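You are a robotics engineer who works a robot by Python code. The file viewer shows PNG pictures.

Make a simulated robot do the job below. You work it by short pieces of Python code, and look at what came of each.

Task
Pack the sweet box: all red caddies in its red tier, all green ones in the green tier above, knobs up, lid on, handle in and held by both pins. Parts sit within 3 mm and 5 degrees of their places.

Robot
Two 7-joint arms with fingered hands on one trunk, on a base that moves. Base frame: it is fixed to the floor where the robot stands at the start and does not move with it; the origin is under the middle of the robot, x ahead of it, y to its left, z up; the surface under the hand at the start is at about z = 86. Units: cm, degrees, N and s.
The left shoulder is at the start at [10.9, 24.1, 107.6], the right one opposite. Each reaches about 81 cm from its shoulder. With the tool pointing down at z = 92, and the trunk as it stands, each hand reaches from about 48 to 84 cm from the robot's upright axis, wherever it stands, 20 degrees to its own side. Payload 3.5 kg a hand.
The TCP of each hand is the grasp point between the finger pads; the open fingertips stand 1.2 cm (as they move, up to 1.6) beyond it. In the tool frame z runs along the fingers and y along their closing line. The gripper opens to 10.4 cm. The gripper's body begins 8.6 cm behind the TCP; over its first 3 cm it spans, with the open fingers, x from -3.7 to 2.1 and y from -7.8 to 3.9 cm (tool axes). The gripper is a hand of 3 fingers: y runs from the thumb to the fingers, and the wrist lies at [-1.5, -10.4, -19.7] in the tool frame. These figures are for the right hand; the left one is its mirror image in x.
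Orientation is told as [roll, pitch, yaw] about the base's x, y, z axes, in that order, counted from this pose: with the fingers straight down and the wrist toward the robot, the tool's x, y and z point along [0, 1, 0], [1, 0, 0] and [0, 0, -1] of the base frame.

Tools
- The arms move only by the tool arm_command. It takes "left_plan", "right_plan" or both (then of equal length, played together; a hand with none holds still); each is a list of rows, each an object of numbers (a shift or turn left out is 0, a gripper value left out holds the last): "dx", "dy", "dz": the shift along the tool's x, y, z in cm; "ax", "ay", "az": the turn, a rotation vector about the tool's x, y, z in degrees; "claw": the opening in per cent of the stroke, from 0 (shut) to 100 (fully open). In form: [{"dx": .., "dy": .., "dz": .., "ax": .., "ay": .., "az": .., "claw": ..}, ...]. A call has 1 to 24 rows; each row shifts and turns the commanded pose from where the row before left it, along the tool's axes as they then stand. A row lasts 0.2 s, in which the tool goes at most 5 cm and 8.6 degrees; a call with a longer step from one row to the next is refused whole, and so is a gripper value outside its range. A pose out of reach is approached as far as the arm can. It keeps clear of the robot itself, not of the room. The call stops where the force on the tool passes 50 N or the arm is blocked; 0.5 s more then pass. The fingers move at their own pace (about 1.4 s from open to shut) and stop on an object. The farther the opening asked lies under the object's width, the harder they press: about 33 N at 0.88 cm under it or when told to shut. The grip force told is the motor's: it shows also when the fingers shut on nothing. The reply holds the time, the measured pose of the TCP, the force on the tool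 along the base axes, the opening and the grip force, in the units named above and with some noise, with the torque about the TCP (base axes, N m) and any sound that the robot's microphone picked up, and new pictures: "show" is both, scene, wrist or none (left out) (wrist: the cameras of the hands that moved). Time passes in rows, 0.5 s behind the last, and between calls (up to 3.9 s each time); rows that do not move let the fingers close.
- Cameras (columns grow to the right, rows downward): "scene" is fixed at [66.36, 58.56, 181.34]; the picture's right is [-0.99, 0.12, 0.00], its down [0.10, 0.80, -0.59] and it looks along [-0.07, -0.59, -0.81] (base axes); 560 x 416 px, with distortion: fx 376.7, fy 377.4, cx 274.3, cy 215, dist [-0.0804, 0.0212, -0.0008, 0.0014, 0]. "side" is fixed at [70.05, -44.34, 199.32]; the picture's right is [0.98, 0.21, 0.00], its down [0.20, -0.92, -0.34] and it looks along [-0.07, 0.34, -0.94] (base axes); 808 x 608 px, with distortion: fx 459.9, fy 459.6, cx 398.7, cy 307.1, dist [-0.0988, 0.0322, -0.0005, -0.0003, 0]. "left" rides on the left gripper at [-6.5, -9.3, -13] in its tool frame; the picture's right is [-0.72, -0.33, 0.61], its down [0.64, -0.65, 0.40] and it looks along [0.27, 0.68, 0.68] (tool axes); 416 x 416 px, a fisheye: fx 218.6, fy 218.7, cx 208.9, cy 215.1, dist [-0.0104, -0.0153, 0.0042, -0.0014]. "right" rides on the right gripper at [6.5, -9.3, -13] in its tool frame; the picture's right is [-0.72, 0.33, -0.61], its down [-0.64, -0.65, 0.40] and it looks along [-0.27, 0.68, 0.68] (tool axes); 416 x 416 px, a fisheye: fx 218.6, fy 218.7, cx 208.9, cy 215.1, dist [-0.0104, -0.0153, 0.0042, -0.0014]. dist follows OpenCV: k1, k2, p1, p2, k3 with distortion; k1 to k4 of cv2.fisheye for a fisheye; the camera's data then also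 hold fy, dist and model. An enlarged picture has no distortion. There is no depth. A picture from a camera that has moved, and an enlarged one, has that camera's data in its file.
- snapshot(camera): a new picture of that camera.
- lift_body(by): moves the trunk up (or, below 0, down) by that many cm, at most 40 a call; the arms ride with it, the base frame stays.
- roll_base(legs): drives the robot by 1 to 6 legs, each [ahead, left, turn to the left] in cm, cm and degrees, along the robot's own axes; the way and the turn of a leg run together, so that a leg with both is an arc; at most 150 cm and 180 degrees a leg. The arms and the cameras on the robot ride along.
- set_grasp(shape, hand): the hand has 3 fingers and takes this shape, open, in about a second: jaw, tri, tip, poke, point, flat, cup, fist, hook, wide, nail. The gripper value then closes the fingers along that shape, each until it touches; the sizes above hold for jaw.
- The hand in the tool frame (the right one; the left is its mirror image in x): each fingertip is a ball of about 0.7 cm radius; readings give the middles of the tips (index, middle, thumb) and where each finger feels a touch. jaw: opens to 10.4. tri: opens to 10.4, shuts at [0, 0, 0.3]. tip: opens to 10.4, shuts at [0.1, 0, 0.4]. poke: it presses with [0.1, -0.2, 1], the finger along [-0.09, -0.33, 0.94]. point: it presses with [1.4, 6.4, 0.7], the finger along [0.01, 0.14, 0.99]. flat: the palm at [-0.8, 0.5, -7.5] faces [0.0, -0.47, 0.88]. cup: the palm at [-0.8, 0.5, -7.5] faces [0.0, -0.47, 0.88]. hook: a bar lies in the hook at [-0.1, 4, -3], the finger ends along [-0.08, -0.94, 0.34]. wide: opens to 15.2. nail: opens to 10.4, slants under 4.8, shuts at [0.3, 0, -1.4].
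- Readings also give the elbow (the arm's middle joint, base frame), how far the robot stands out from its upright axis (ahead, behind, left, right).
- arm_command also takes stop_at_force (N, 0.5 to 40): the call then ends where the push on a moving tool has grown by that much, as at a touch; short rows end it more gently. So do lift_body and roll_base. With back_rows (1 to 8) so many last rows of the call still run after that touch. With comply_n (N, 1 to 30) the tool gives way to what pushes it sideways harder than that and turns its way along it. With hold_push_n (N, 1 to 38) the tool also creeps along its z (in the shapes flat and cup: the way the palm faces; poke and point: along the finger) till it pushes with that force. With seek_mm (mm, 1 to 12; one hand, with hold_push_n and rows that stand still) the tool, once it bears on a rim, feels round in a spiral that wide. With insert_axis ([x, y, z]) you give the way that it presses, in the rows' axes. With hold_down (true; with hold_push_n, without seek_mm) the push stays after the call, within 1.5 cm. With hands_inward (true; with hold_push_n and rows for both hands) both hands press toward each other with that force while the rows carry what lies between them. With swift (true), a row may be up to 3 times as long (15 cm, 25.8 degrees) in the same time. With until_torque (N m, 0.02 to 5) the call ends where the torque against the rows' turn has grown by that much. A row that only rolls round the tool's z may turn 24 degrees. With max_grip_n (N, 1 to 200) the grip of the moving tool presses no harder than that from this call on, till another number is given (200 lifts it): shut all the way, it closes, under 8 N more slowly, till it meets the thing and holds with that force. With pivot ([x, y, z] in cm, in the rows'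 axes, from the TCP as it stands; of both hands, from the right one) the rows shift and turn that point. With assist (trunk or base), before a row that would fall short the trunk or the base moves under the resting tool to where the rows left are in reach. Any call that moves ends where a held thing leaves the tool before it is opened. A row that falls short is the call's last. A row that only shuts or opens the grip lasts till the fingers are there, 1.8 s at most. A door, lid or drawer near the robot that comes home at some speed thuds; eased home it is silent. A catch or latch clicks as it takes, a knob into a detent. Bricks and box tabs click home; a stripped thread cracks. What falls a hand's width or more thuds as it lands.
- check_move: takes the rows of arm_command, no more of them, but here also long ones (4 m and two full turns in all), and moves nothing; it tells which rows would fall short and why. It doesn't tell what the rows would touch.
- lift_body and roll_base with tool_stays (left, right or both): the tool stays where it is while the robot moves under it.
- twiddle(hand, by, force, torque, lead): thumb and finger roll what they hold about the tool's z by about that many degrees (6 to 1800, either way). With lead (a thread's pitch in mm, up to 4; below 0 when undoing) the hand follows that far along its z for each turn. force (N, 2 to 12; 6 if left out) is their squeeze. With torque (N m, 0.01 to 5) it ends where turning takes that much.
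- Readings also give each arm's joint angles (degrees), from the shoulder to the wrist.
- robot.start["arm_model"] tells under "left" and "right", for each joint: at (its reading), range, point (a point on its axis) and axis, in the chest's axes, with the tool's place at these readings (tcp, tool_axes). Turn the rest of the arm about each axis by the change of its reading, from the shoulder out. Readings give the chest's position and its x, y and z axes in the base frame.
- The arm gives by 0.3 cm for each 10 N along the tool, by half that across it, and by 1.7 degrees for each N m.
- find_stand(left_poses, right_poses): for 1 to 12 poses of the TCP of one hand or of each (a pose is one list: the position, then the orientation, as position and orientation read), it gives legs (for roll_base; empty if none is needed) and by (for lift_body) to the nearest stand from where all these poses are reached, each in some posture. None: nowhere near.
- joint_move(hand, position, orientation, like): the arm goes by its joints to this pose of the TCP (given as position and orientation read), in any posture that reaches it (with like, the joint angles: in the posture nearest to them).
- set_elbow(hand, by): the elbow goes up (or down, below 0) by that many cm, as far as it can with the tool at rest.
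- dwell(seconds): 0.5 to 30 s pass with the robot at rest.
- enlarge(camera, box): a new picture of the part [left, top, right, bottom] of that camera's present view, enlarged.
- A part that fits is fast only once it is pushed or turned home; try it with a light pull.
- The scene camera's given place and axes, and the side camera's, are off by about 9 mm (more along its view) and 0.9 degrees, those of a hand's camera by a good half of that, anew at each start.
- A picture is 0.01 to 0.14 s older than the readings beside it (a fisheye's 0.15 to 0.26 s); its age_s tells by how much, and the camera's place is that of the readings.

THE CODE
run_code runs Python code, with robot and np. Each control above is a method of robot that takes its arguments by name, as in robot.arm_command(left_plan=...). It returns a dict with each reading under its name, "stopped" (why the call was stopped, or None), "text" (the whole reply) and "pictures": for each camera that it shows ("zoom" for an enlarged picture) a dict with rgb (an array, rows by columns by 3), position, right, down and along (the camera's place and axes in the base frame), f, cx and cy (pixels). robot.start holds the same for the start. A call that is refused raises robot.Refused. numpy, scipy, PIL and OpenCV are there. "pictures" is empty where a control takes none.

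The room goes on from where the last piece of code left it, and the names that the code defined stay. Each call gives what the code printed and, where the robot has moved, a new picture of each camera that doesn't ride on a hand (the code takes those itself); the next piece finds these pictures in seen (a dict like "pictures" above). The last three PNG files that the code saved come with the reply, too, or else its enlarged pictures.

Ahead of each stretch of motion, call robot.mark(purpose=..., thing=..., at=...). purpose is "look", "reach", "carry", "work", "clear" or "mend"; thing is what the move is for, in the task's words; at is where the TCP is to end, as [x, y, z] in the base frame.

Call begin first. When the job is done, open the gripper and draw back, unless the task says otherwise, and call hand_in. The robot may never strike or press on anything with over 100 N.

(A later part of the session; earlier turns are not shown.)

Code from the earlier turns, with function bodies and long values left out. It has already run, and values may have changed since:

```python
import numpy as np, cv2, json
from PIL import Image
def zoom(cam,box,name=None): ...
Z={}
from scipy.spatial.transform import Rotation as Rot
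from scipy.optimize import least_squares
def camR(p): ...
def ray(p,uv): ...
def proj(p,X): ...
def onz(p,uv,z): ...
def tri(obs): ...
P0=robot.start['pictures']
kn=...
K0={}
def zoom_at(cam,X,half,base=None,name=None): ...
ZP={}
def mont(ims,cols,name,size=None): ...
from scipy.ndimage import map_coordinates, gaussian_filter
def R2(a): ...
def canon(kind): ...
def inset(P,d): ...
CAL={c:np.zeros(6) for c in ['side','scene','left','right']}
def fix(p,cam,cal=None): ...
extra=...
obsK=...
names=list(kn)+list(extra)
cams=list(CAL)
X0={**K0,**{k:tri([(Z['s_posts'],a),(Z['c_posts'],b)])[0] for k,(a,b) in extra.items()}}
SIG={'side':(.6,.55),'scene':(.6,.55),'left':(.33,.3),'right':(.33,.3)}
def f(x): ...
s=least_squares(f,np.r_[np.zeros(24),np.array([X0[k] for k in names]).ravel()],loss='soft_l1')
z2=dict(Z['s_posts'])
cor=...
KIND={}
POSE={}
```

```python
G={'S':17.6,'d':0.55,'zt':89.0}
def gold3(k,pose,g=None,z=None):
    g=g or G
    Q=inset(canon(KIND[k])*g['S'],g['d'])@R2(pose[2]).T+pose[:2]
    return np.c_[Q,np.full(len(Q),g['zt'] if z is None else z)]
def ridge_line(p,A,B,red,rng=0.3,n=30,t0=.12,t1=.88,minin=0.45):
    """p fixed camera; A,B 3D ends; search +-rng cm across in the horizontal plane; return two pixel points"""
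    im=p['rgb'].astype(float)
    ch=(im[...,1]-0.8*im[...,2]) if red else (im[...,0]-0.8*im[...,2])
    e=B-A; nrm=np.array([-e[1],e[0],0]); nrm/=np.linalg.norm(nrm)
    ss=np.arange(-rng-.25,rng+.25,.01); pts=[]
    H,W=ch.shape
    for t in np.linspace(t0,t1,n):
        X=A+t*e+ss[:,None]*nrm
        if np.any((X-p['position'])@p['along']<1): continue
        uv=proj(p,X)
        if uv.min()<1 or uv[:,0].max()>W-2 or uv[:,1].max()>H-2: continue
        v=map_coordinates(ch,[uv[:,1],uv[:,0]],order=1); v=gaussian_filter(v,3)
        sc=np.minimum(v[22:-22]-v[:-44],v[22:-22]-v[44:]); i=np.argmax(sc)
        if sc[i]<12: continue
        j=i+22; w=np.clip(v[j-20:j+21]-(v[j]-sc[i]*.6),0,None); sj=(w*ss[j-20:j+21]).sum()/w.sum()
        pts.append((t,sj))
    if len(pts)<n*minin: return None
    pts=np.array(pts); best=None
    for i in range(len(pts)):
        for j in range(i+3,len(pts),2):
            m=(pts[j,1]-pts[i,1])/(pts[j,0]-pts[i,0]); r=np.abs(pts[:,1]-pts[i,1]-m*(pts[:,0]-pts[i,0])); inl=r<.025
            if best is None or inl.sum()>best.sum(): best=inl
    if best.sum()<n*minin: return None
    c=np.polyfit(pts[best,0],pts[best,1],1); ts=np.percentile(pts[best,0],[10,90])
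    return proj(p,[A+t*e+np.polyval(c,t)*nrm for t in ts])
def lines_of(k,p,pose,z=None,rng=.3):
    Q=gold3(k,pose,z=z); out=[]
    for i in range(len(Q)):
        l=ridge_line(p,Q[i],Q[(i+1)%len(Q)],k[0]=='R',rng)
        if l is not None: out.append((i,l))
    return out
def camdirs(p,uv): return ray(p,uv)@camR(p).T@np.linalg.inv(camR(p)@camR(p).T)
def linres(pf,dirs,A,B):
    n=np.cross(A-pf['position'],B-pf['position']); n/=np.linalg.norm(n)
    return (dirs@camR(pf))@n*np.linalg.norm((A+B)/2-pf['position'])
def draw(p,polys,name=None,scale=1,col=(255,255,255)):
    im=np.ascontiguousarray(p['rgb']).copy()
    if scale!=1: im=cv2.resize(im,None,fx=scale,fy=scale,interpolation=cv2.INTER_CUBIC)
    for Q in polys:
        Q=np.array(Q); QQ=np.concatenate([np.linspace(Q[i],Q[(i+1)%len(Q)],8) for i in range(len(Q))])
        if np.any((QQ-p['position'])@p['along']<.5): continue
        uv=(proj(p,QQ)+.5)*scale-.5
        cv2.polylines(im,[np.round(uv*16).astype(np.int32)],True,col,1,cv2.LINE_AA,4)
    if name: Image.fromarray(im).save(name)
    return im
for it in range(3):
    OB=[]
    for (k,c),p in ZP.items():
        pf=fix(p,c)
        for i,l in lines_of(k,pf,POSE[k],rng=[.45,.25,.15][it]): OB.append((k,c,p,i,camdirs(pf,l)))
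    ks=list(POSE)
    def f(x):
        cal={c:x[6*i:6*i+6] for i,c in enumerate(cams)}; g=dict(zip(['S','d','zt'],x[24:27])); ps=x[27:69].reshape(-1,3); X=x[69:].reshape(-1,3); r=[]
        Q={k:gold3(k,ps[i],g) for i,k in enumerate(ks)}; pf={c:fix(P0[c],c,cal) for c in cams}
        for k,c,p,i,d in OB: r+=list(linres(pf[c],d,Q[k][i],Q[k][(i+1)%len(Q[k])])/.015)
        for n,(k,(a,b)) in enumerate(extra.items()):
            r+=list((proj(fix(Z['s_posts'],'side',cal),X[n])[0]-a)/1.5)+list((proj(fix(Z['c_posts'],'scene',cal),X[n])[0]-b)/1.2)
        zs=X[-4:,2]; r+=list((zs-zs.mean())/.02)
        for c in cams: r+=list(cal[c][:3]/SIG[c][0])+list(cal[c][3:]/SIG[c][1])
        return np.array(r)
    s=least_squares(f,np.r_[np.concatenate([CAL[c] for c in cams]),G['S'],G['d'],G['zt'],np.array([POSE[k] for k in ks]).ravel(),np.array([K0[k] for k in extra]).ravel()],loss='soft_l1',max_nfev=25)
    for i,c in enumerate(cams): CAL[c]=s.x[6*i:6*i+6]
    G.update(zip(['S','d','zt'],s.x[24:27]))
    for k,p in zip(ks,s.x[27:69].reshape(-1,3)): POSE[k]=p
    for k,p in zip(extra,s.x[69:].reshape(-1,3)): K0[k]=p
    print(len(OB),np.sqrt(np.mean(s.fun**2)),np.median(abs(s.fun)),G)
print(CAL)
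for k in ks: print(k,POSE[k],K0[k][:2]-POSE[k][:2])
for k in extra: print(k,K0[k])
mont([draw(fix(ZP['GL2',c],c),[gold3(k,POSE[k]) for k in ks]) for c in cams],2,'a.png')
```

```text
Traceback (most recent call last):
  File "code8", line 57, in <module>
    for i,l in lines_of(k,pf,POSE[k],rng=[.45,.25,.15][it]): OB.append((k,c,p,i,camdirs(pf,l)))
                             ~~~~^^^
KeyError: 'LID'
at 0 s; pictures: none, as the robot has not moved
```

```python
for it in range(3):
    OB=[]
    for (k,c),p in ZP.items():
        if k=='LID': continue
        pf=fix(p,c)
        for i,l in lines_of(k,pf,POSE[k],rng=[.45,.25,.15][it]): OB.append((k,c,p,i,camdirs(pf,l)))
    ks=list(POSE)
    def f(x):
        cal={c:x[6*i:6*i+6] for i,c in enumerate(cams)}; g=dict(zip(['S','d','zt'],x[24:27])); ps=x[27:69].reshape(-1,3); X=x[69:].reshape(-1,3); r=[]
        Q={k:gold3(k,ps[i],g) for i,k in enumerate(ks)}; pf={c:fix(P0[c],c,cal) for c in cams}
        for k,c,p,i,d in OB: r+=list(linres(pf[c],d,Q[k][i],Q[k][(i+1)%len(Q[k])])/.015)
        a1=fix(Z['s_posts'],'side',cal); a2=fix(Z['c_posts'],'scene',cal)
        for n,(k,(a,b)) in enumerate(extra.items()):
            r+=list((proj(a1,X[n])[0]-a)/1.5)+list((proj(a2,X[n])[0]-b)/1.2)
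        zs=X[-4:,2]; r+=list((zs-zs.mean())/.02)
        for c in cams: r+=list(cal[c][:3]/SIG[c][0])+list(cal[c][3:]/SIG[c][1])
        return np.array(r)
    s=least_squares(f,np.r_[np.concatenate([CAL[c] for c in cams]),G['S'],G['d'],G['zt'],np.array([POSE[k] for k in ks]).ravel(),np.array([K0[k] for k in extra]).ravel()],loss='soft_l1',max_nfev=15)
    for i,c in enumerate(cams): CAL[c]=s.x[6*i:6*i+6]
    G.update(zip(['S','d','zt'],s.x[24:27]))
    for k,p in zip(ks,s.x[27:69].reshape(-1,3)): POSE[k]=p
    for k,p in zip(extra,s.x[69:].reshape(-1,3)): K0[k]=p
    print(len(OB),np.sqrt(np.mean(s.fun**2)),np.median(abs(s.fun)),G)
print(CAL)
for k in ks: print(k,POSE[k],K0[k][:2]-POSE[k][:2])
for k in extra: print(k,K0[k])
mont([draw(fix(ZP['GL2',c],c),[gold3(k,POSE[k]) for k in ks]) for c in cams],2,'a.png')
```

```text
140 8.560954311021785 0.540528955920329 {'S': np.float64(18.038224637777144), 'd': np.float64(0.43410442923187337), 'zt': np.float64(89.39831584716349)}
166 0.480665786647447 0.2860074264830006 {'S': np.float64(18.06290480504461), 'd': np.float64(0.42965644661083385), 'zt': np.float64(89.20244165134226)}
166 0.4761636389738281 0.2850251296182922 {'S': np.float64(18.063182798368924), 'd': np.float64(0.42948943202699563), 'zt': np.float64(89.19917493476414)}
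{'side': array([-0.03, -0.3 , -0.28, -0.1 ,  0.45, -0.58]), 'scene': array([-0.28,  0.07,  0.62, -0.71, -0.85,  0.55]), 'left': array([ 0.02, -0.58,  0.09,  0.47,  0.  , -0.12]), 'right': array([-0.39,  0.08, -0.32, -0.1 , -0.04,  0.42])}
RL1 [ 66.48 -51.55  -8.03] [-0.12  0.27]
RL2 [ 78.9  -20.23  82.95] [-0.15  0.07]
RM [ 57.69 -30.79 -74.06] [-0.19  0.11]
RS1 [ 39.65 -34.61  86.31] [0.06 0.11]
RS2 [  45.35  -35.81 -115.06] [-0.11  0.28]
RQ [  63.93  -39.55 -175.05] [-0.18  0.11]
RP [ 46.13 -12.27  85.05] [-0.12 -0.02]
GL1 [ 75.06 -38.09  91.95] [-0.11  0.15]
GL2 [ 65.21 -18.29 -94.04] [-0.09  0.11]
GM [  48.82  -46.32 -101.03] [-0.22  0.16]
GS1 [ 46.73 -26.    90.94] [0.03 0.18]
GS2 [ 70.77 -28.38 -98.01] [-0.18  0.18]
GQ [  56.2   -18.33 -164.05] [-0.03  0.07]
GP [ 53.37 -38.47 -73.01] [-0.14  0.26]
pf [ 60.88  37.25 104.95]
pn [ 58.18  11.96 105.02]
c1 [53.06 35.   92.78]
c2 [72.31 33.   92.78]
c3 [70.24 13.78 92.78]
c4 [51.01 15.77 92.78]
at 0 s; pictures: a.png
```

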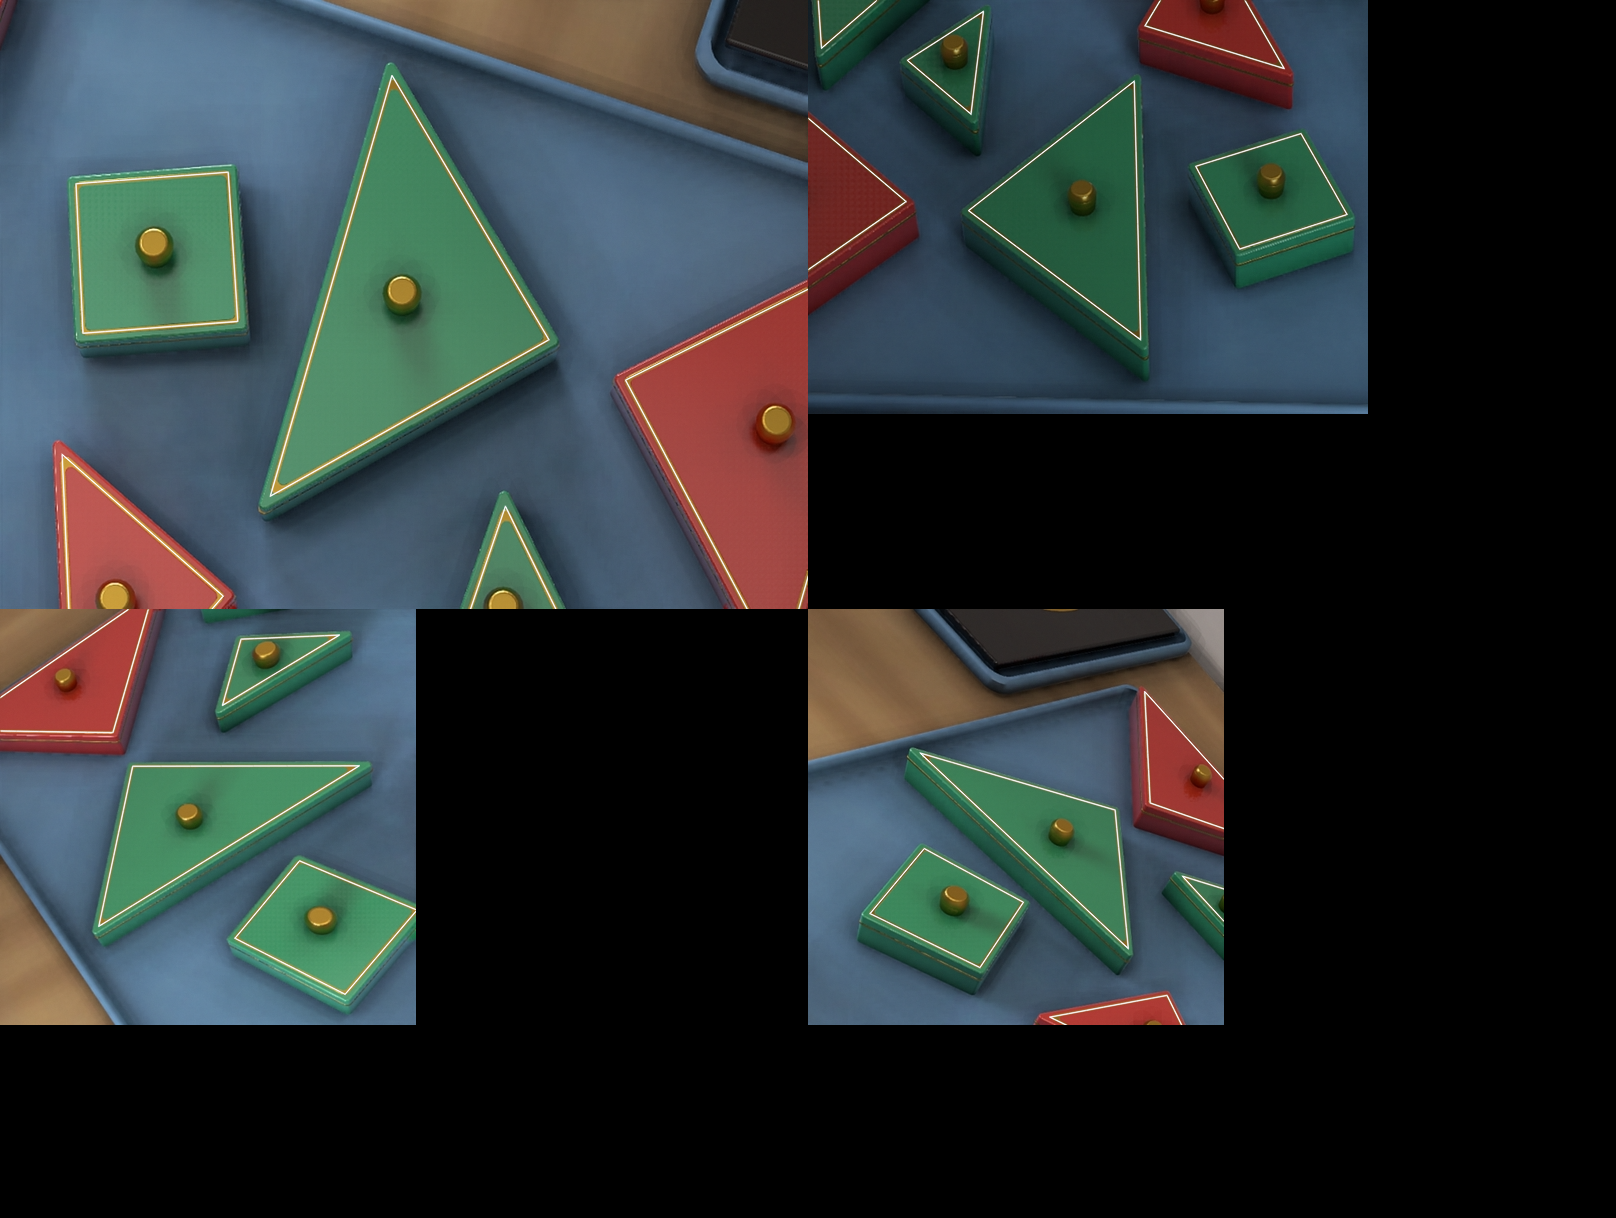

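```python
Z['s_green']=zoom('side',[455,178,590,280],'a.png')
Z['s_lid']=zoom('side',[432,255,567,357])
Z['c_green']=zoom('scene',[100,290,215,390])
Z['c_lid']=zoom('scene',[125,225,225,300])
Z['c_red']=zoom('scene',[222,275,322,395])
Z['s_red']=zoom('side',[362,160,482,275])
Z['l_red']=zoom('left',[150,250,290,355])
Z['l_green']=zoom('left',[165,165,295,275])
Z['r_all']=zoom('right',[20,20,160,130])
mont([Z['s_green']['rgb'],Z['s_lid']['rgb'],Z['c_green']['rgb'],Z['c_lid']['rgb']],2,'a.png')
mont([Z['l_red']['rgb'],Z['l_green']['rgb'],Z['r_all']['rgb']],3,'b.png',(624,624))
```

```text
at 0 s; pictures: a.png, b.png
```

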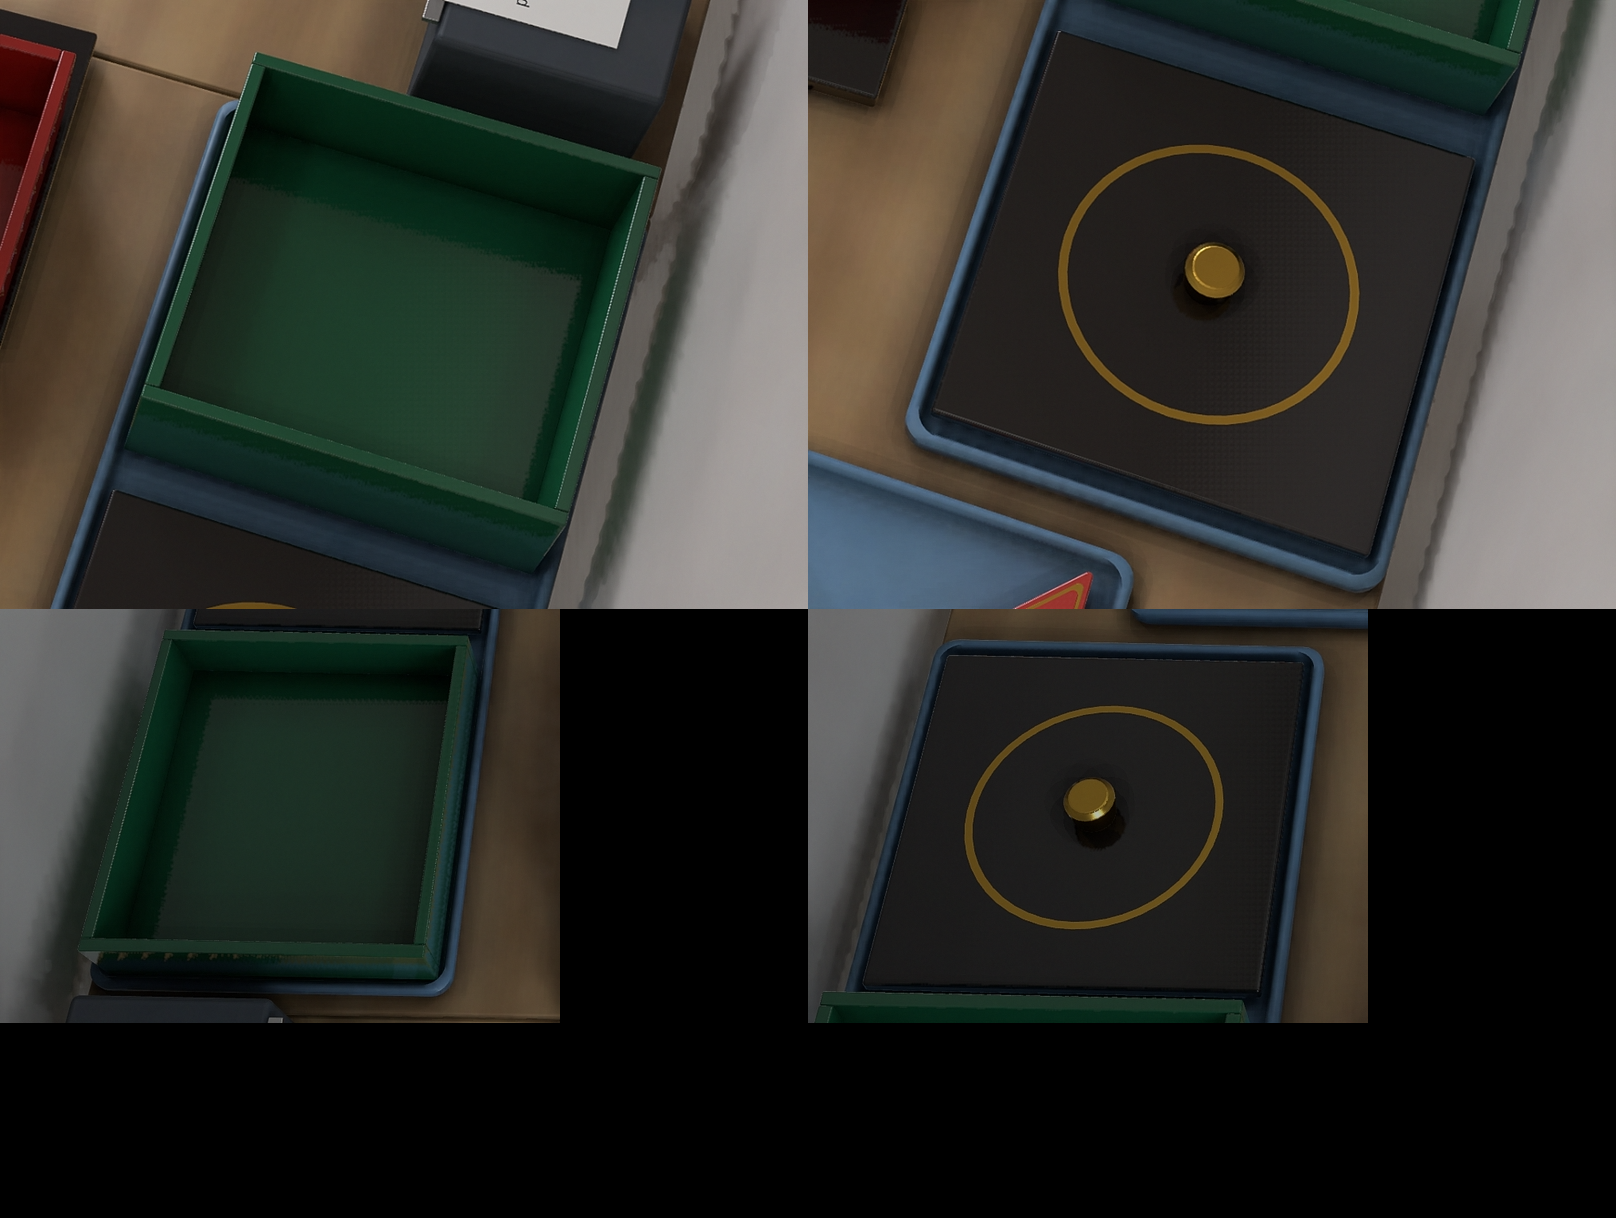

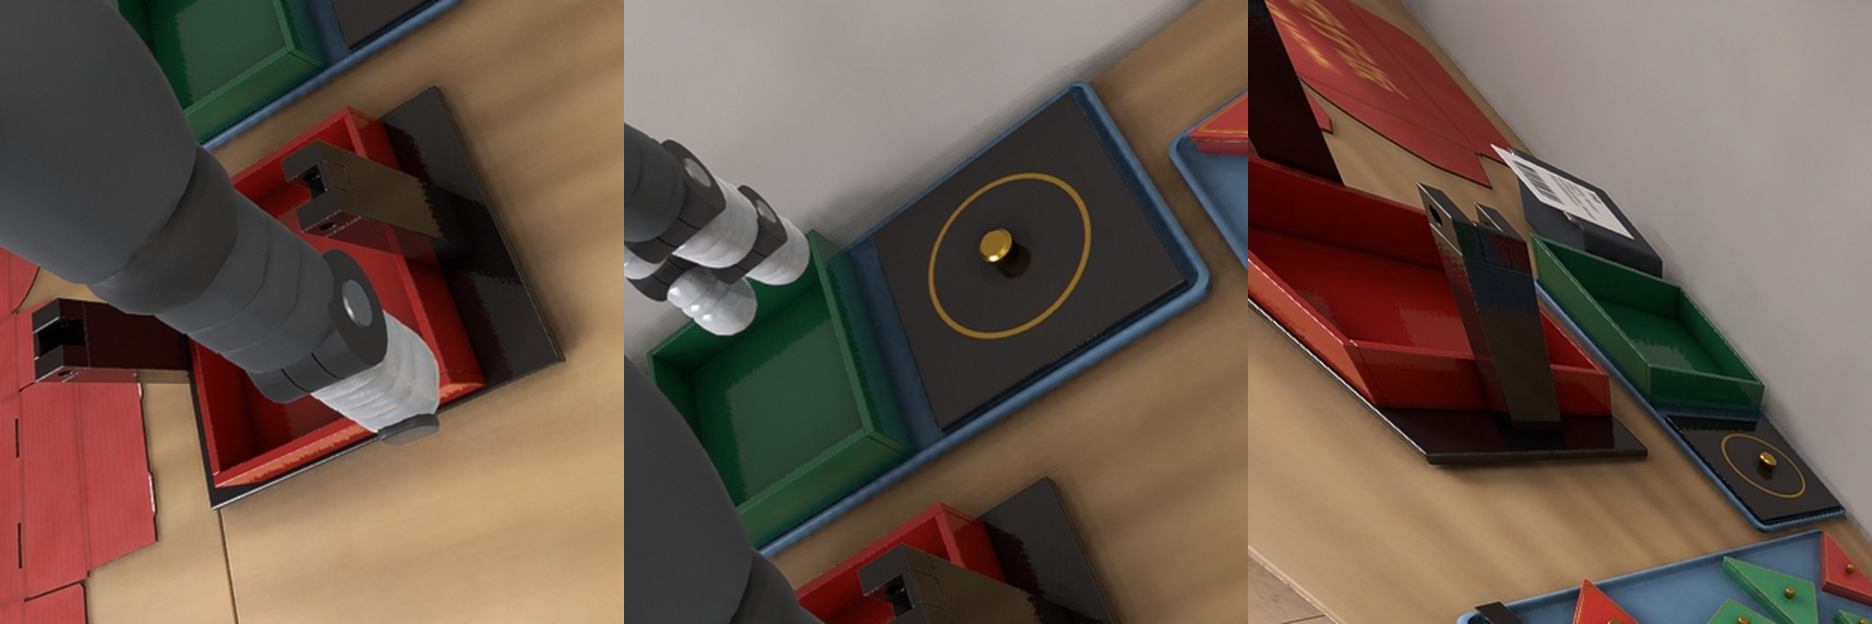

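```python
def F(n): return fix(Z[n],{'s':'side','c':'scene','l':'left','r':'right'}[n[0]])
def T(*a): 
    return tri([(F(a[i]),a[i+1]) for i in range(0,len(a),2)])
for nm,a,b in [('A',(256,52),(434,347)),('B',(661,168),(78,341)),('C',(567,512),(166,22)),('D',(141,395),(469,27))]:
    print('green',nm,T('s_green',a,'c_green',b))
for nm,a,b in [('A',(251,31),(451,381)),('B',(665,157),(54,377)),('C',(562,552),(139,47)),('D',(127,409),(495,53)),('knob',(408,265),(283,186))]:
    print('lid',nm,T('s_lid',a,'c_lid',b))
def zat(p,uv,xy):
    d=ray(p,uv)[0]; o=p['position']; t=((np.array(xy)-o[:2])@d[:2])/(d[:2]@d[:2]); X=o+t*d; return X
D=T('s_green',(141,395),'c_green',(469,27))[0]; print('green bottom',zat(F('s_green'),(125,446),D[:2]))
C=T('s_green',(567,512),'c_green',(166,22))[0]; print('green bottom',zat(F('s_green'),(537,570),C[:2]))
print('red bottom',zat(F('s_posts'),(203,443),K0['c4'][:2]),zat(F('s_posts'),(484,520),K0['c3'][:2]))
print('plate',T('s_posts',(173,511),'c_posts',(366,91)),T('s_posts',(467,590),'c_posts',(180,93)),T('s_posts',(583,221),'c_posts',(166,387)))
# knob of GQ
o=[(fix(ZP['GL2','side'],'side'),(154,241)),(fix(ZP['GL2','scene'],'scene'),(462,172)),(fix(ZP['GL2','right'],'right'),(146,284)),(fix(ZP['GL2','left'],'left'),(320,307))]
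print('knob',tri(o),POSE['GQ'])
o=[(fix(ZP['GL2','side'],'side'),(401.5,289)),(fix(ZP['GL2','scene'],'scene'),(273,189)),(fix(ZP['GL2','right'],'right'),(255,217)),(fix(ZP['GL2','left'],'left'),(187,203))]
print('knob',tri(o),POSE['GL2'])
def prism(k,pose,ins,z0,z1):
    Q=inset(canon(KIND[k])*G['S'],ins)@R2(pose[2]).T+pose[:2]
    return [np.c_[Q,np.full(len(Q),z)] for z in (z0,z1)]
p=fix(zoom_at('scene',np.r_[POSE['GQ'][:2],89],22),'scene'); q=fix(zoom_at('side',np.r_[POSE['GQ'][:2],89],30),'side')
def circ(c,r,z): a=np.linspace(0,2*np.pi,24,endpoint=False); return np.c_[c[0]+r*np.cos(a),c[1]+r*np.sin(a),np.full(24,z)]
pl=prism('GQ',POSE['GQ'],.1,86.7,89.1)
mont([p['rgb'],draw(p,pl+[circ(POSE['GQ'],.5,90.7)]),q['rgb'],draw(q,pl+[circ(POSE['GQ'],.5,90.7)])],2,'a.png',(808,609))
```

```text
green A (array([80.44, 35.17, 92.13]), [0.33, 0.33])
green B (array([100.  ,  32.43,  92.23]), [0.05, 0.05])
green C (array([97.1 , 13.51, 92.79]), [0.11, 0.11])
green D (array([77.95, 15.89, 92.27]), [0.06, 0.06])
lid A (array([77.79, 13.26, 87.7 ]), [0.04, 0.04])
lid B (array([96.97, 10.74, 87.65]), [0.03, 0.03])
lid C (array([94.33, -8.51, 87.78]), [0.03, 0.03])
lid D (array([75.11, -5.87, 87.81]), [0.08, 0.08])
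lid knob (array([85.92,  2.4 , 89.69]), [0.09, 0.09])
green bottom [78.04 15.88 87.27]
green bottom [97.53 13.3  87.25]
red bottom [50.91 15.74 87.51] [70.36 13.78 87.47]
plate (array([49.94, 10.52, 87.21]), [0.06, 0.06]) (array([70.15,  8.54, 87.52]), [0.03, 0.03]) (array([73.25, 38.05, 87.7 ]), [0.04, 0.04])
knob (array([ 56.2 , -18.3 ,  90.53]), [0.03, 0.04, 0.06, 0.04]) [  56.2   -18.33 -164.05]
knob (array([ 65.19, -18.26,  90.49]), [0.03, 0.03, 0.03, 0.0]) [ 65.21 -18.29 -94.04]
at 0 s; pictures: a.png
```

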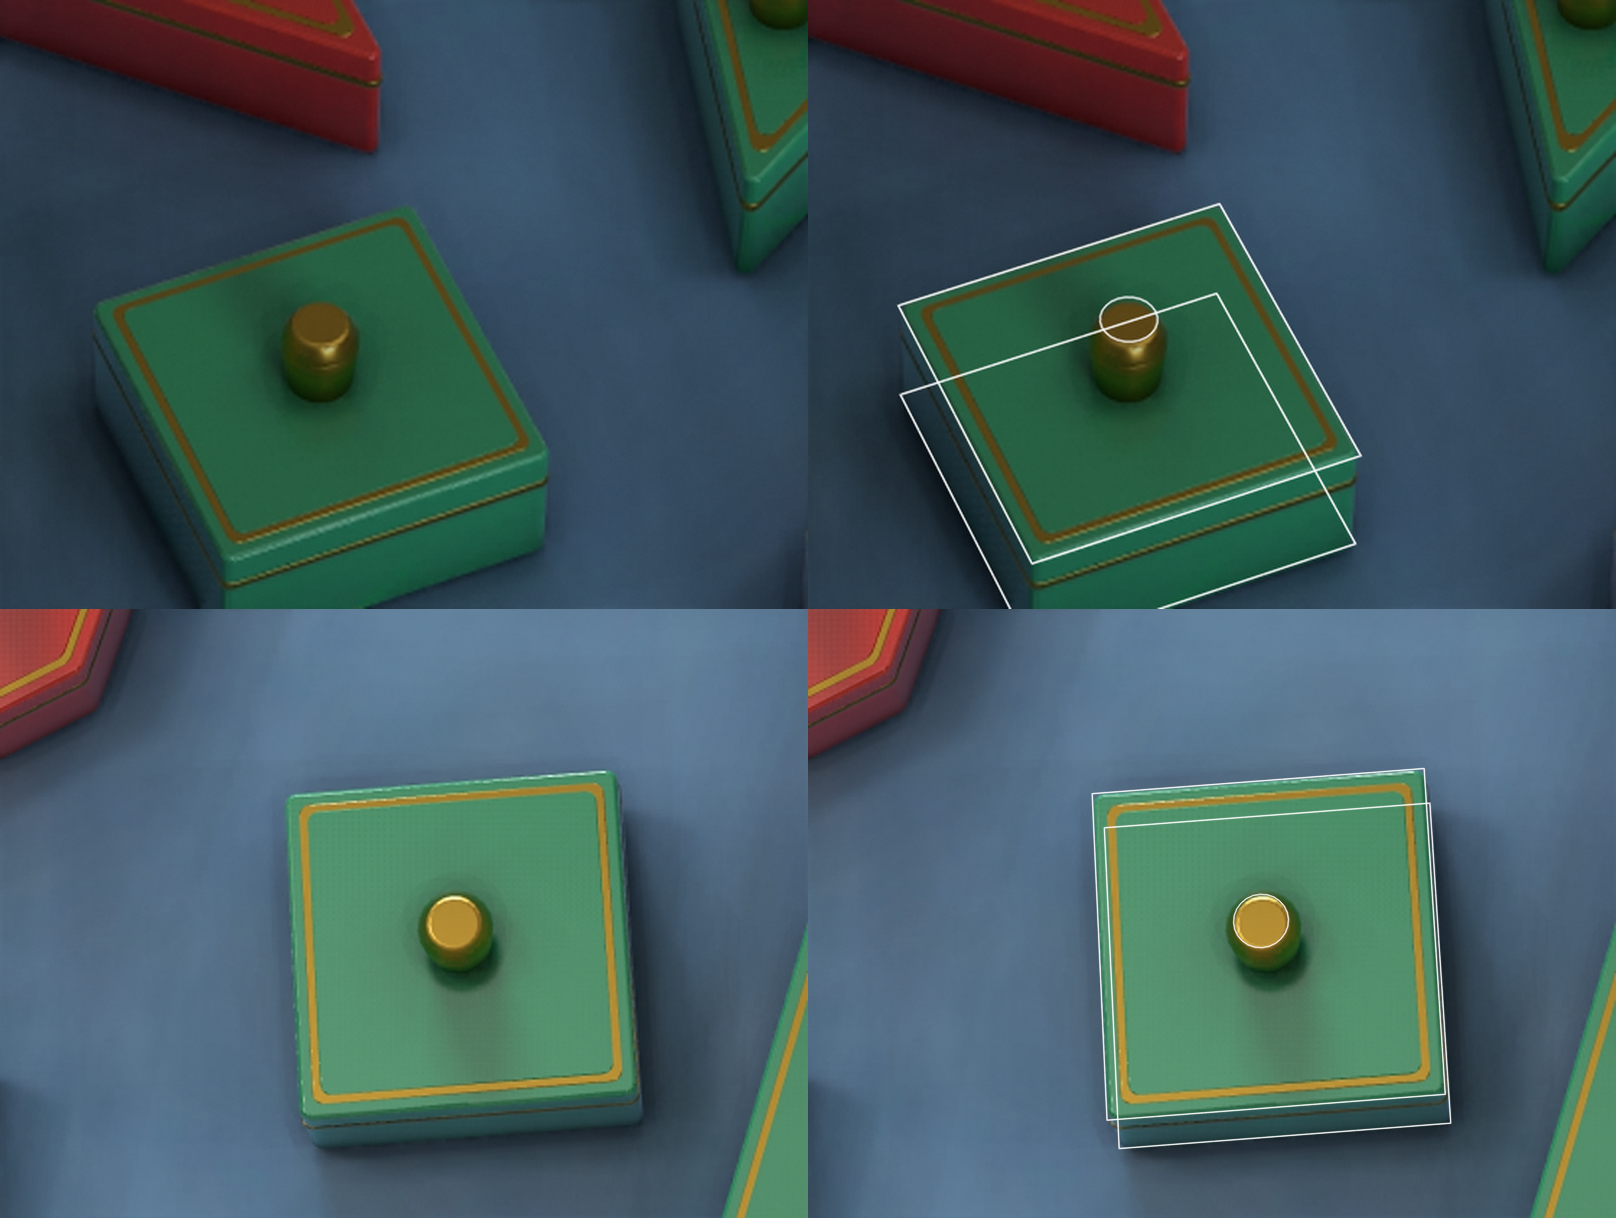

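```python
a=zoom('scene',[275,10,395,150]); b=zoom('side',[270,110,400,215]); c=zoom('right',[160,150,330,350]); d=zoom('side',[130,360,290,450])
mont([a['rgb'],b['rgb'],c['rgb'],d['rgb']],2,'a.png',None)
S0=fix(P0['side'],'side'); C0=fix(P0['scene'],'scene')
print('table edge',onz(S0,[(223,476),(300,310),(367,157),(440,5)],86.3))
print('table edge',onz(C0,[(333,123),(345,250),(364,415)],86.3))
print('wall',onz(S0,[(466,571),(527,360),(600,70)],86.3))
print(robot.start['text'])
r=robot.find_stand(right_poses=[[39.65,-34.6,90.3,0,0,0],[78.9,-20.2,90.3,0,0,0],[66,30,91.5,0,0,20]]); print(r['text'])
```

```text
table edge [[ 28.07 -53.88  86.3 ]
 [ 35.03  -9.6   86.3 ]
 [ 41.25  41.82  86.3 ]
 [ 51.51 114.22  86.3 ]]
table edge [[ 27.62 -54.09  86.3 ]
 [ 36.82   2.94  86.3 ]
 [ 42.77  47.04  86.3 ]]
wall [[ 87.74 -62.06  86.3 ]
 [ 95.15 -11.22  86.3 ]
 [110.03  93.71  86.3 ]]
clock: 0.0
left_position: [49.28, 0.25, 130.2]
left_orientation: [0.1, -0.1, 0.0]
left_force: [0.2, 0.2, -0.6]
left_ft_torque: [0.0, 0.02, 0.02]
left_opening: 10.34
left_grip_force: 0.1
left_shape: jaw
left_fingertips: [[-0.59, 5.69, 0.3], [1.09, 5.85, 0.35], [-0.03, -5.93, 0.17]]
left_joint angles: [149.9, -3.4, -63.0, 47.8, 78.0, -115.2, 50.6]
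left_elbow: [30.81, 19.82, 130.16]
right_position: [39.08, -39.55, 117.64]
right_orientation: [0.0, 0.0, 0.1]
right_force: [-0.7, -1.0, -0.6]
right_ft_torque: [0.0, 0.0, 0.01]
right_opening: 10.35
right_grip_force: 0.1
right_shape: jaw
right_fingertips: [[0.6, 5.83, 0.31], [-1.14, 5.97, 0.36], [0.05, -5.94, 0.27]]
right_joint angles: [41.0, 119.9, 14.9, 108.2, 118.9, -83.6, 23.2]
right_elbow: [6.18, -49.72, 122.64]
trunk travel left (down, up): [-17.5, 57.9]
robot x, y, heading: [0.22, -0.1, 0.1]
stands out: [56.9, 24.0, 30.0, 57.3]
chest position: [8.93, 0.1, 108.07]
chest axes: [[0.9685, 0.0, -0.2489], [0.0, 1.0, 0.0], [0.2489, 0.0, 0.9685]]
legs: [[15.0, 15.0, 0.0]]
by: 0.0
at 0 s; pictures: scene, side, a.png
```

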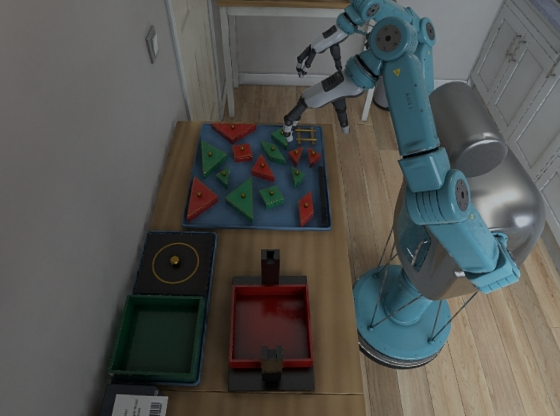

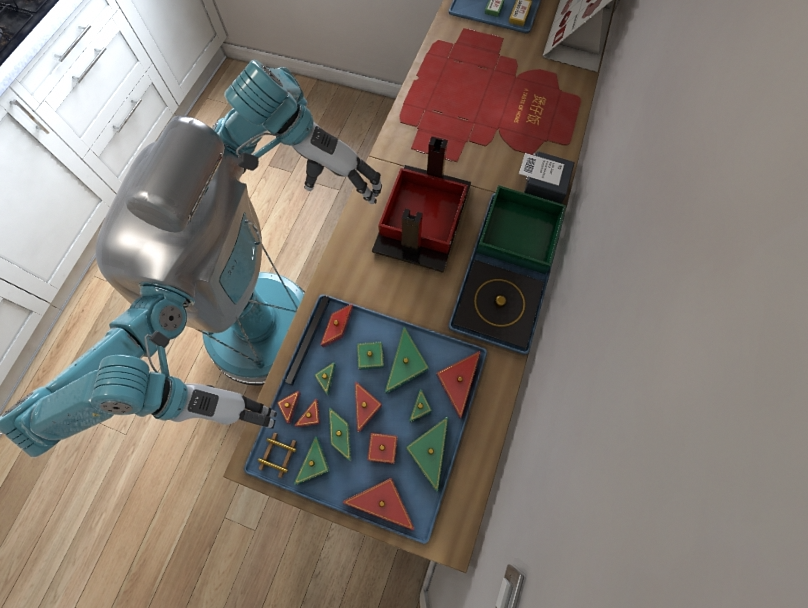

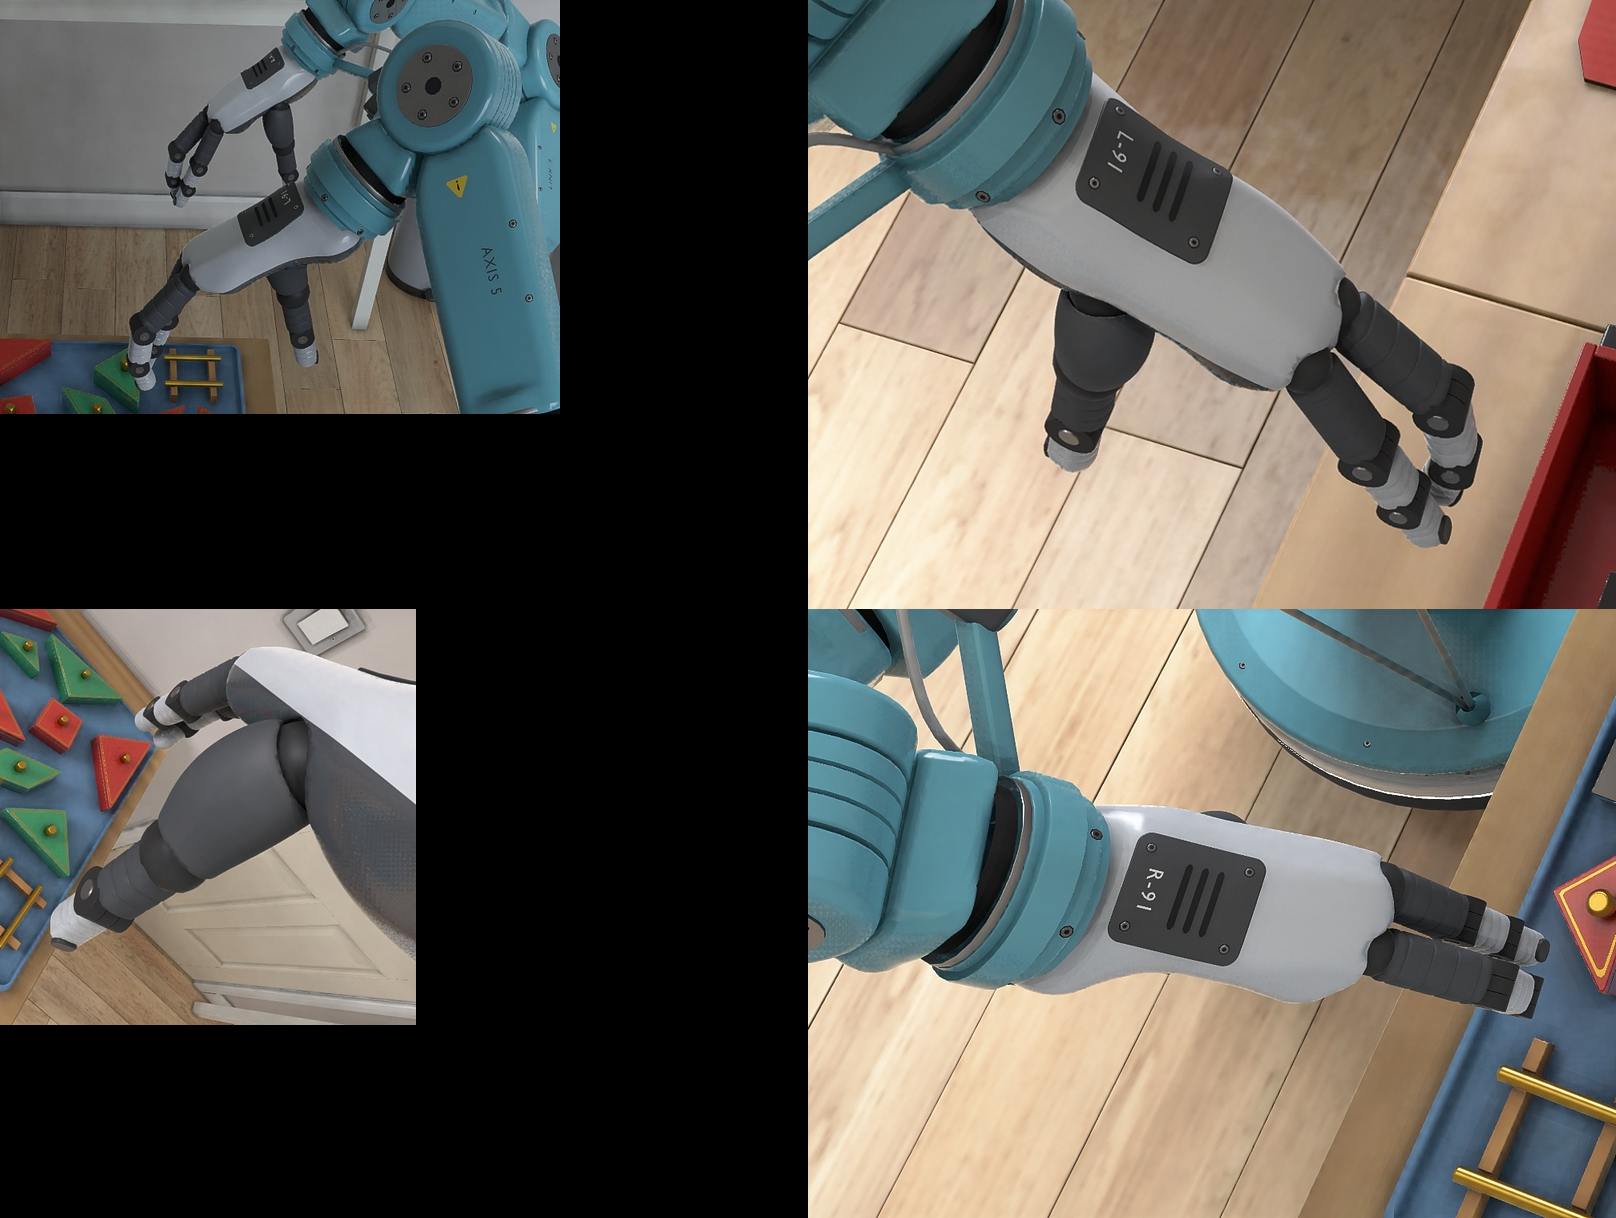

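```python
AM=robot.start['arm_model']
def fk_all(h,q):
    m=AM[h]; dq=np.radians(np.array(q)-m['at']); R=np.eye(3); t=np.zeros(3); pts=[];axs=[]
    for i in range(7):
        p=R@np.array(m['point'][i])+t; a=R@np.array(m['axis'][i]); a/=np.linalg.norm(a); pts.append(p);axs.append(a)
        Ri=Rot.from_rotvec(a*dq[i]).as_matrix(); R=Ri@R; t=Ri@(t-p)+p
    return R@np.array(m['tcp'])+t, R@np.array(m['tool_axes']).T, np.array(pts), np.array(axs)
for h in ['right','left']:
    t,R,p,a=fk_all(h,np.zeros(7)); print(h,t,'\n',R,'\n',p,'\n',a)
r=robot.check_move(right_plan=[dict(dx=5,dy=20,dz=15),dict(dx=55,dy=5,dz=0,az=-30)]); print(r)
```

```text
right [ -1.53 -22.54 -80.05] 
 [[ 0.   0.8 -0.6]
 [ 1.  -0.  -0. ]
 [-0.  -0.6 -0.8]] 
 [[  2.   -17.35   0.  ]
 [  2.   -24.05   0.  ]
 [  2.   -24.05  -9.06]
 [  4.87 -24.05 -30.17]
 [  2.   -24.05 -39.07]
 [  2.   -24.05 -58.01]
 [  2.   -24.05 -63.51]] 
 [[ 0. -1.  0.]
 [-1.  0.  0.]
 [-0. -0. -1.]
 [-0. -1. -0.]
 [ 0. -0. -1.]
 [-0. -1.  0.]
 [-0. -0. -1.]]
left [ -1.53  22.55 -80.04] 
 [[ 0.   0.8 -0.6]
 [ 1.  -0.   0. ]
 [-0.  -0.6 -0.8]] 
 [[  2.    17.35   0.  ]
 [  2.    24.05   0.  ]
 [  2.    24.05  -9.05]
 [  4.87  24.05 -30.16]
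 [  2.    24.05 -39.07]
 [  2.    24.05 -58.  ]
 [  2.01  24.05 -63.5 ]] 
 [[ 0. -1.  0.]
 [ 1.  0.  0.]
 [ 0.  0.  1.]
 [ 0. -1. -0.]
 [ 0. -0.  1.]
 [-0. -1.  0.]
 [-0.  0.  1.]]
{'stopped': None, 'text': 'right hand would fall short: row 2 (row 2: joint 2 at its end (1 is at the shoulder); short by 32.2 cm and 17.0 degrees; no clear posture reaches the last pose from here; it does with the base 10.0 cm ahead and 0.0 to the left; it does with the tool turned by [29.0, -8.0, 0.0] degrees about the base axes; with assist the robot looks for a place from which the rows are in reach)\nright fingertips at the last pose, as now bent (base frame): [[68.7, 23.8, 102.4], [69.6, 22.4, 102.3], [58.9, 17.4, 102.5]]', 'right hand would fall short': 'row 2 (row 2: joint 2 at its end (1 is at the shoulder); short by 32.2 cm and 17.0 degrees; no clear posture reaches the last pose from here; it does with the base 10.0 cm ahead and 0.0 to the left; it does with the tool turned by [29.0, -8.0, 0.0] degrees about the base axes; with assist the robot looks for a place from which the rows are in reach)', 'right fingertips at the last pose, as now bent (base frame)': [[68.7, 23.8, 102.4], [69.6, 22.4, 102.3], [58.9, 17.4, 102.5]], 'pictures': {}}
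at 0 s; pictures: scene, side
```

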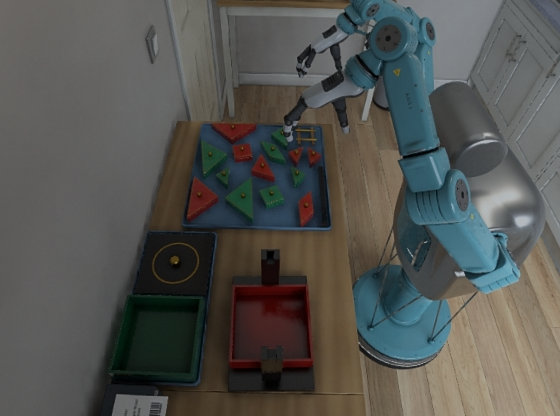

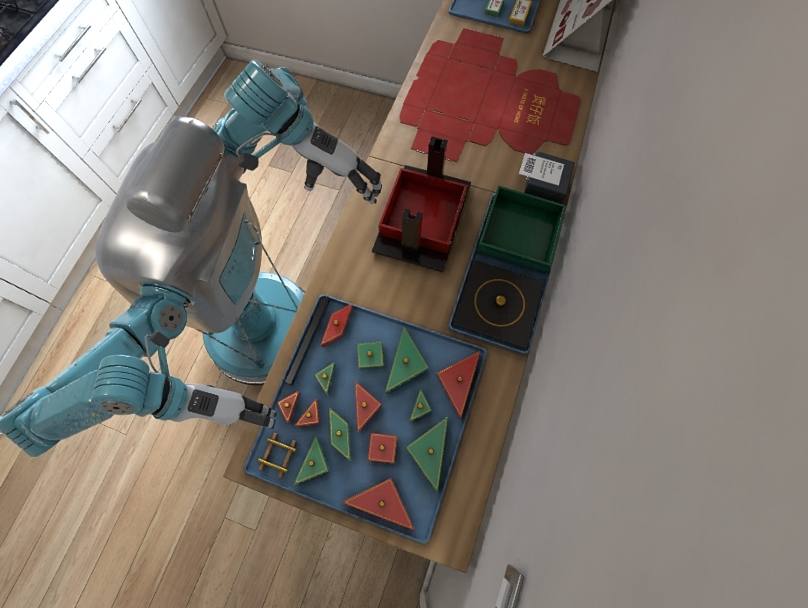

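```python
def Rx(a): return Rot.from_euler('x',a,degrees=True).as_matrix()
def Ry(a): return Rot.from_euler('y',a,degrees=True).as_matrix()
def Rz(a): return Rot.from_euler('z',a,degrees=True).as_matrix()
RD=np.array([[0,1,0],[1,0,0],[0,0,-1.]]).T
def Rtool(rpy): return Rot.from_euler('xyz',rpy,degrees=True).as_matrix()@RD
def rpy_of(R): return Rot.from_matrix(R@RD.T).as_euler('xyz',degrees=True)
T0,RT0,PZ,AZ=fk_all('right',np.zeros(7)); U_,_,V_=np.linalg.svd(RT0); RT0=U_@V_
SH=np.array([2,-24.05,0]); E0=np.array([2.87,0,-30.17]); W0=np.array([0,0,-58.01]); WT=RT0.T@(SH+W0-T0)
q4s=np.linspace(-20,160,721); W4=E0+Rot.from_euler('y',-q4s[:,None],degrees=True).apply(W0-E0); D4=np.linalg.norm(W4,axis=1); i0=np.argmax(D4)
LIM=np.array(AM['right']['range'])
CH0=np.array([8.93-.22,0,108.07]); CHP=14.41
def chest(stand,dz=0,pitch=None):
    R=Rz(stand[2]); return np.array([stand[0],stand[1],dz])+R@CH0, R@Ry(CHP if pitch is None else pitch)
MY=np.diag([1,-1,1.]); MX=np.diag([-1,1,1.])
PH=np.radians(np.arange(0,360,5))
def ik(h,pos,R,ch):
    c,Rc=ch; p=Rc.T@(np.array(pos)-c); Rh=Rc.T@R
    if h=='left': p=MY@p; Rh=MY@Rh@MX
    W=p+Rh@WT-SH; d=np.linalg.norm(W)
    if d>D4[i0] or d<D4[-1]: return np.zeros((0,7)),np.zeros((0,3)),None
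    q4=np.interp(-d,-D4[i0:],q4s[i0:]); w4=E0+Ry(-q4)@(W0-E0); u=W/d; a=w4/np.linalg.norm(w4)
    ax=np.cross(a,u); R0=Rot.from_rotvec(ax/np.linalg.norm(ax)*np.arccos(np.clip(a@u,-1,1)))
    Rs=Rot.from_rotvec(PH[:,None]*u)*R0
    e=-Rs.as_euler('YXZ',degrees=True); wr=-((Rs*Rot.from_euler('y',-q4,degrees=True)).inv()*Rot.from_matrix(Rh@RT0.T)).as_euler('ZYZ',degrees=True)
    wrap=lambda x:(x+180)%360-180
    es=[e,wrap(np.c_[e[:,0]+180,180-e[:,1],e[:,2]+180])]; ws=[wr,wrap(np.c_[wr[:,0]+180,-wr[:,1],wr[:,2]+180])]
    Q=np.concatenate([np.c_[a_,np.full(len(PH),q4),b_] for a_ in es for b_ in ws]); El=np.tile(Rs.apply(E0)+SH,(4,1)); Wp=W+SH
    if h=='left': El=El@MY; Wp=MY@Wp
    return Q,El@Rc.T+c,Rc@Wp+c
def margin(Q): return np.minimum(Q-LIM[:,0],LIM[:,1]-Q).min(1)
Q,El,Wp=ik('right',[39.08,-39.55,117.64],Rtool([0,0,.1]),chest([.22,-.1,.1]))
i=np.argmin(np.abs(Q-AM['right']['at']).sum(1)); print(Q[i],El[i],WT)
Q,El,Wp=ik('left',[49.28,.25,130.2],Rtool([0,0,0]),chest([.22,-.1,.1]))
i=np.argmin(np.abs(Q-AM['left']['at']).sum(1)); print(Q[i],El[i])
def feas(h,pos,yaw,ch,mg=4,zel=100):
    Q,El,Wp=ik(h,pos,Rtool([0,0,yaw]),ch)
    if len(Q)==0: return False
    ok=(margin(Q)>mg)&(Q[:,5]<0)&(El[:,2]>zel)&(Q[:,3]>18)
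    return ok.any()
YW=np.arange(-180,180,10)
def ymap(h,pos,ch): return ''.join('#' if feas(h,pos,y,ch) else '.' for y in YW)
import warnings; warnings.simplefilter('ignore')
pts={**{k:np.r_[POSE[k][:2],90.3] for k in ['RL1','RL2','RS1','RP','GL1','GM']},'bNR':[56,19,91.5],'bFL':[68,30,91.5],'bNL':[57,31,91.5],'bFLg':[68,30,104]}
for st in [(0,0,0),(8,8,0),(6,5,20),(8,-5,35)]:
    print(st); ch=chest(st)
    for k,p in pts.items(): print('%5s'%k,ymap('right',p,ch),' ',ymap('left',p,ch))
```

```text
[ 41.28 120.39  14.26 108.53 119.22 -83.    23.28] [  6.26 -49.81 122.99] [ -1.51 -10.45 -19.72]
[ 150.65   -3.2   -64.93   47.5    80.01 -114.19   50.53] [ 30.69  19.72 130.06]
(0, 0, 0)
  RL1 .........############...............   ....................................
  RL2 .................##.................   ....................................
  RS1 #####...###..........###############   ....................................
   RP ######.#############################   ...###################..............
  GL1 .............#######................   ....................................
   GM ####################################   ....................................
  bNR ....................########........   .###############################....
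  bFL ....................................   ...........##################.......
  bNL ....................................   ....###############################.
 bFLg ....................................   ............###############.........
(8, 8, 0)
  RL1 ......################..............   ....................................
  RL2 ..........###############...........   ....................................
  RS1 ###...#.............################   ....................................
   RP #########.##.............###########   ....############....................
  GL1 ........###############.............   ....................................
   GM ####################################   ....................................
  bNR ...............###################..   ##############################.#####
  bFL ....................................   .....###########################....
  bNL ......................######........   ##############################...###
 bFLg ....................................   .......######################.......
(6, 5, 20)
  RL1 ....###################.............   ....................................
  RL2 .......####################.........   ....................................
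  RS1 #####...............################   ....................................
   RP #########...................########   ....................................
  GL1 ......###################...........   ....................................
   GM ####################################   ....................................
  bNR ####....############################   ....########################........
  bFL ................#############.......   ............##############..........
  bNL ...............##################...   .....###########################....
 bFLg .................##########.........   .............############...........
(8, -5, 35)
  RL1 ############################.......#   ....................................
  RL2 ...##############################...   ....................................
  RS1 .......................#############   ....................................
   RP #######..........................###   ....................................
  GL1 .#############################......   ....................................
   GM #########......#####################   ....................................
  bNR ######....##########################   ........###################.........
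  bFL ................##############......   ................########............
  bNL ...............##################...   ..........####################......
 bFLg .................###########........   ..................####..............
at 0 s; pictures: none, as the robot has not moved
```

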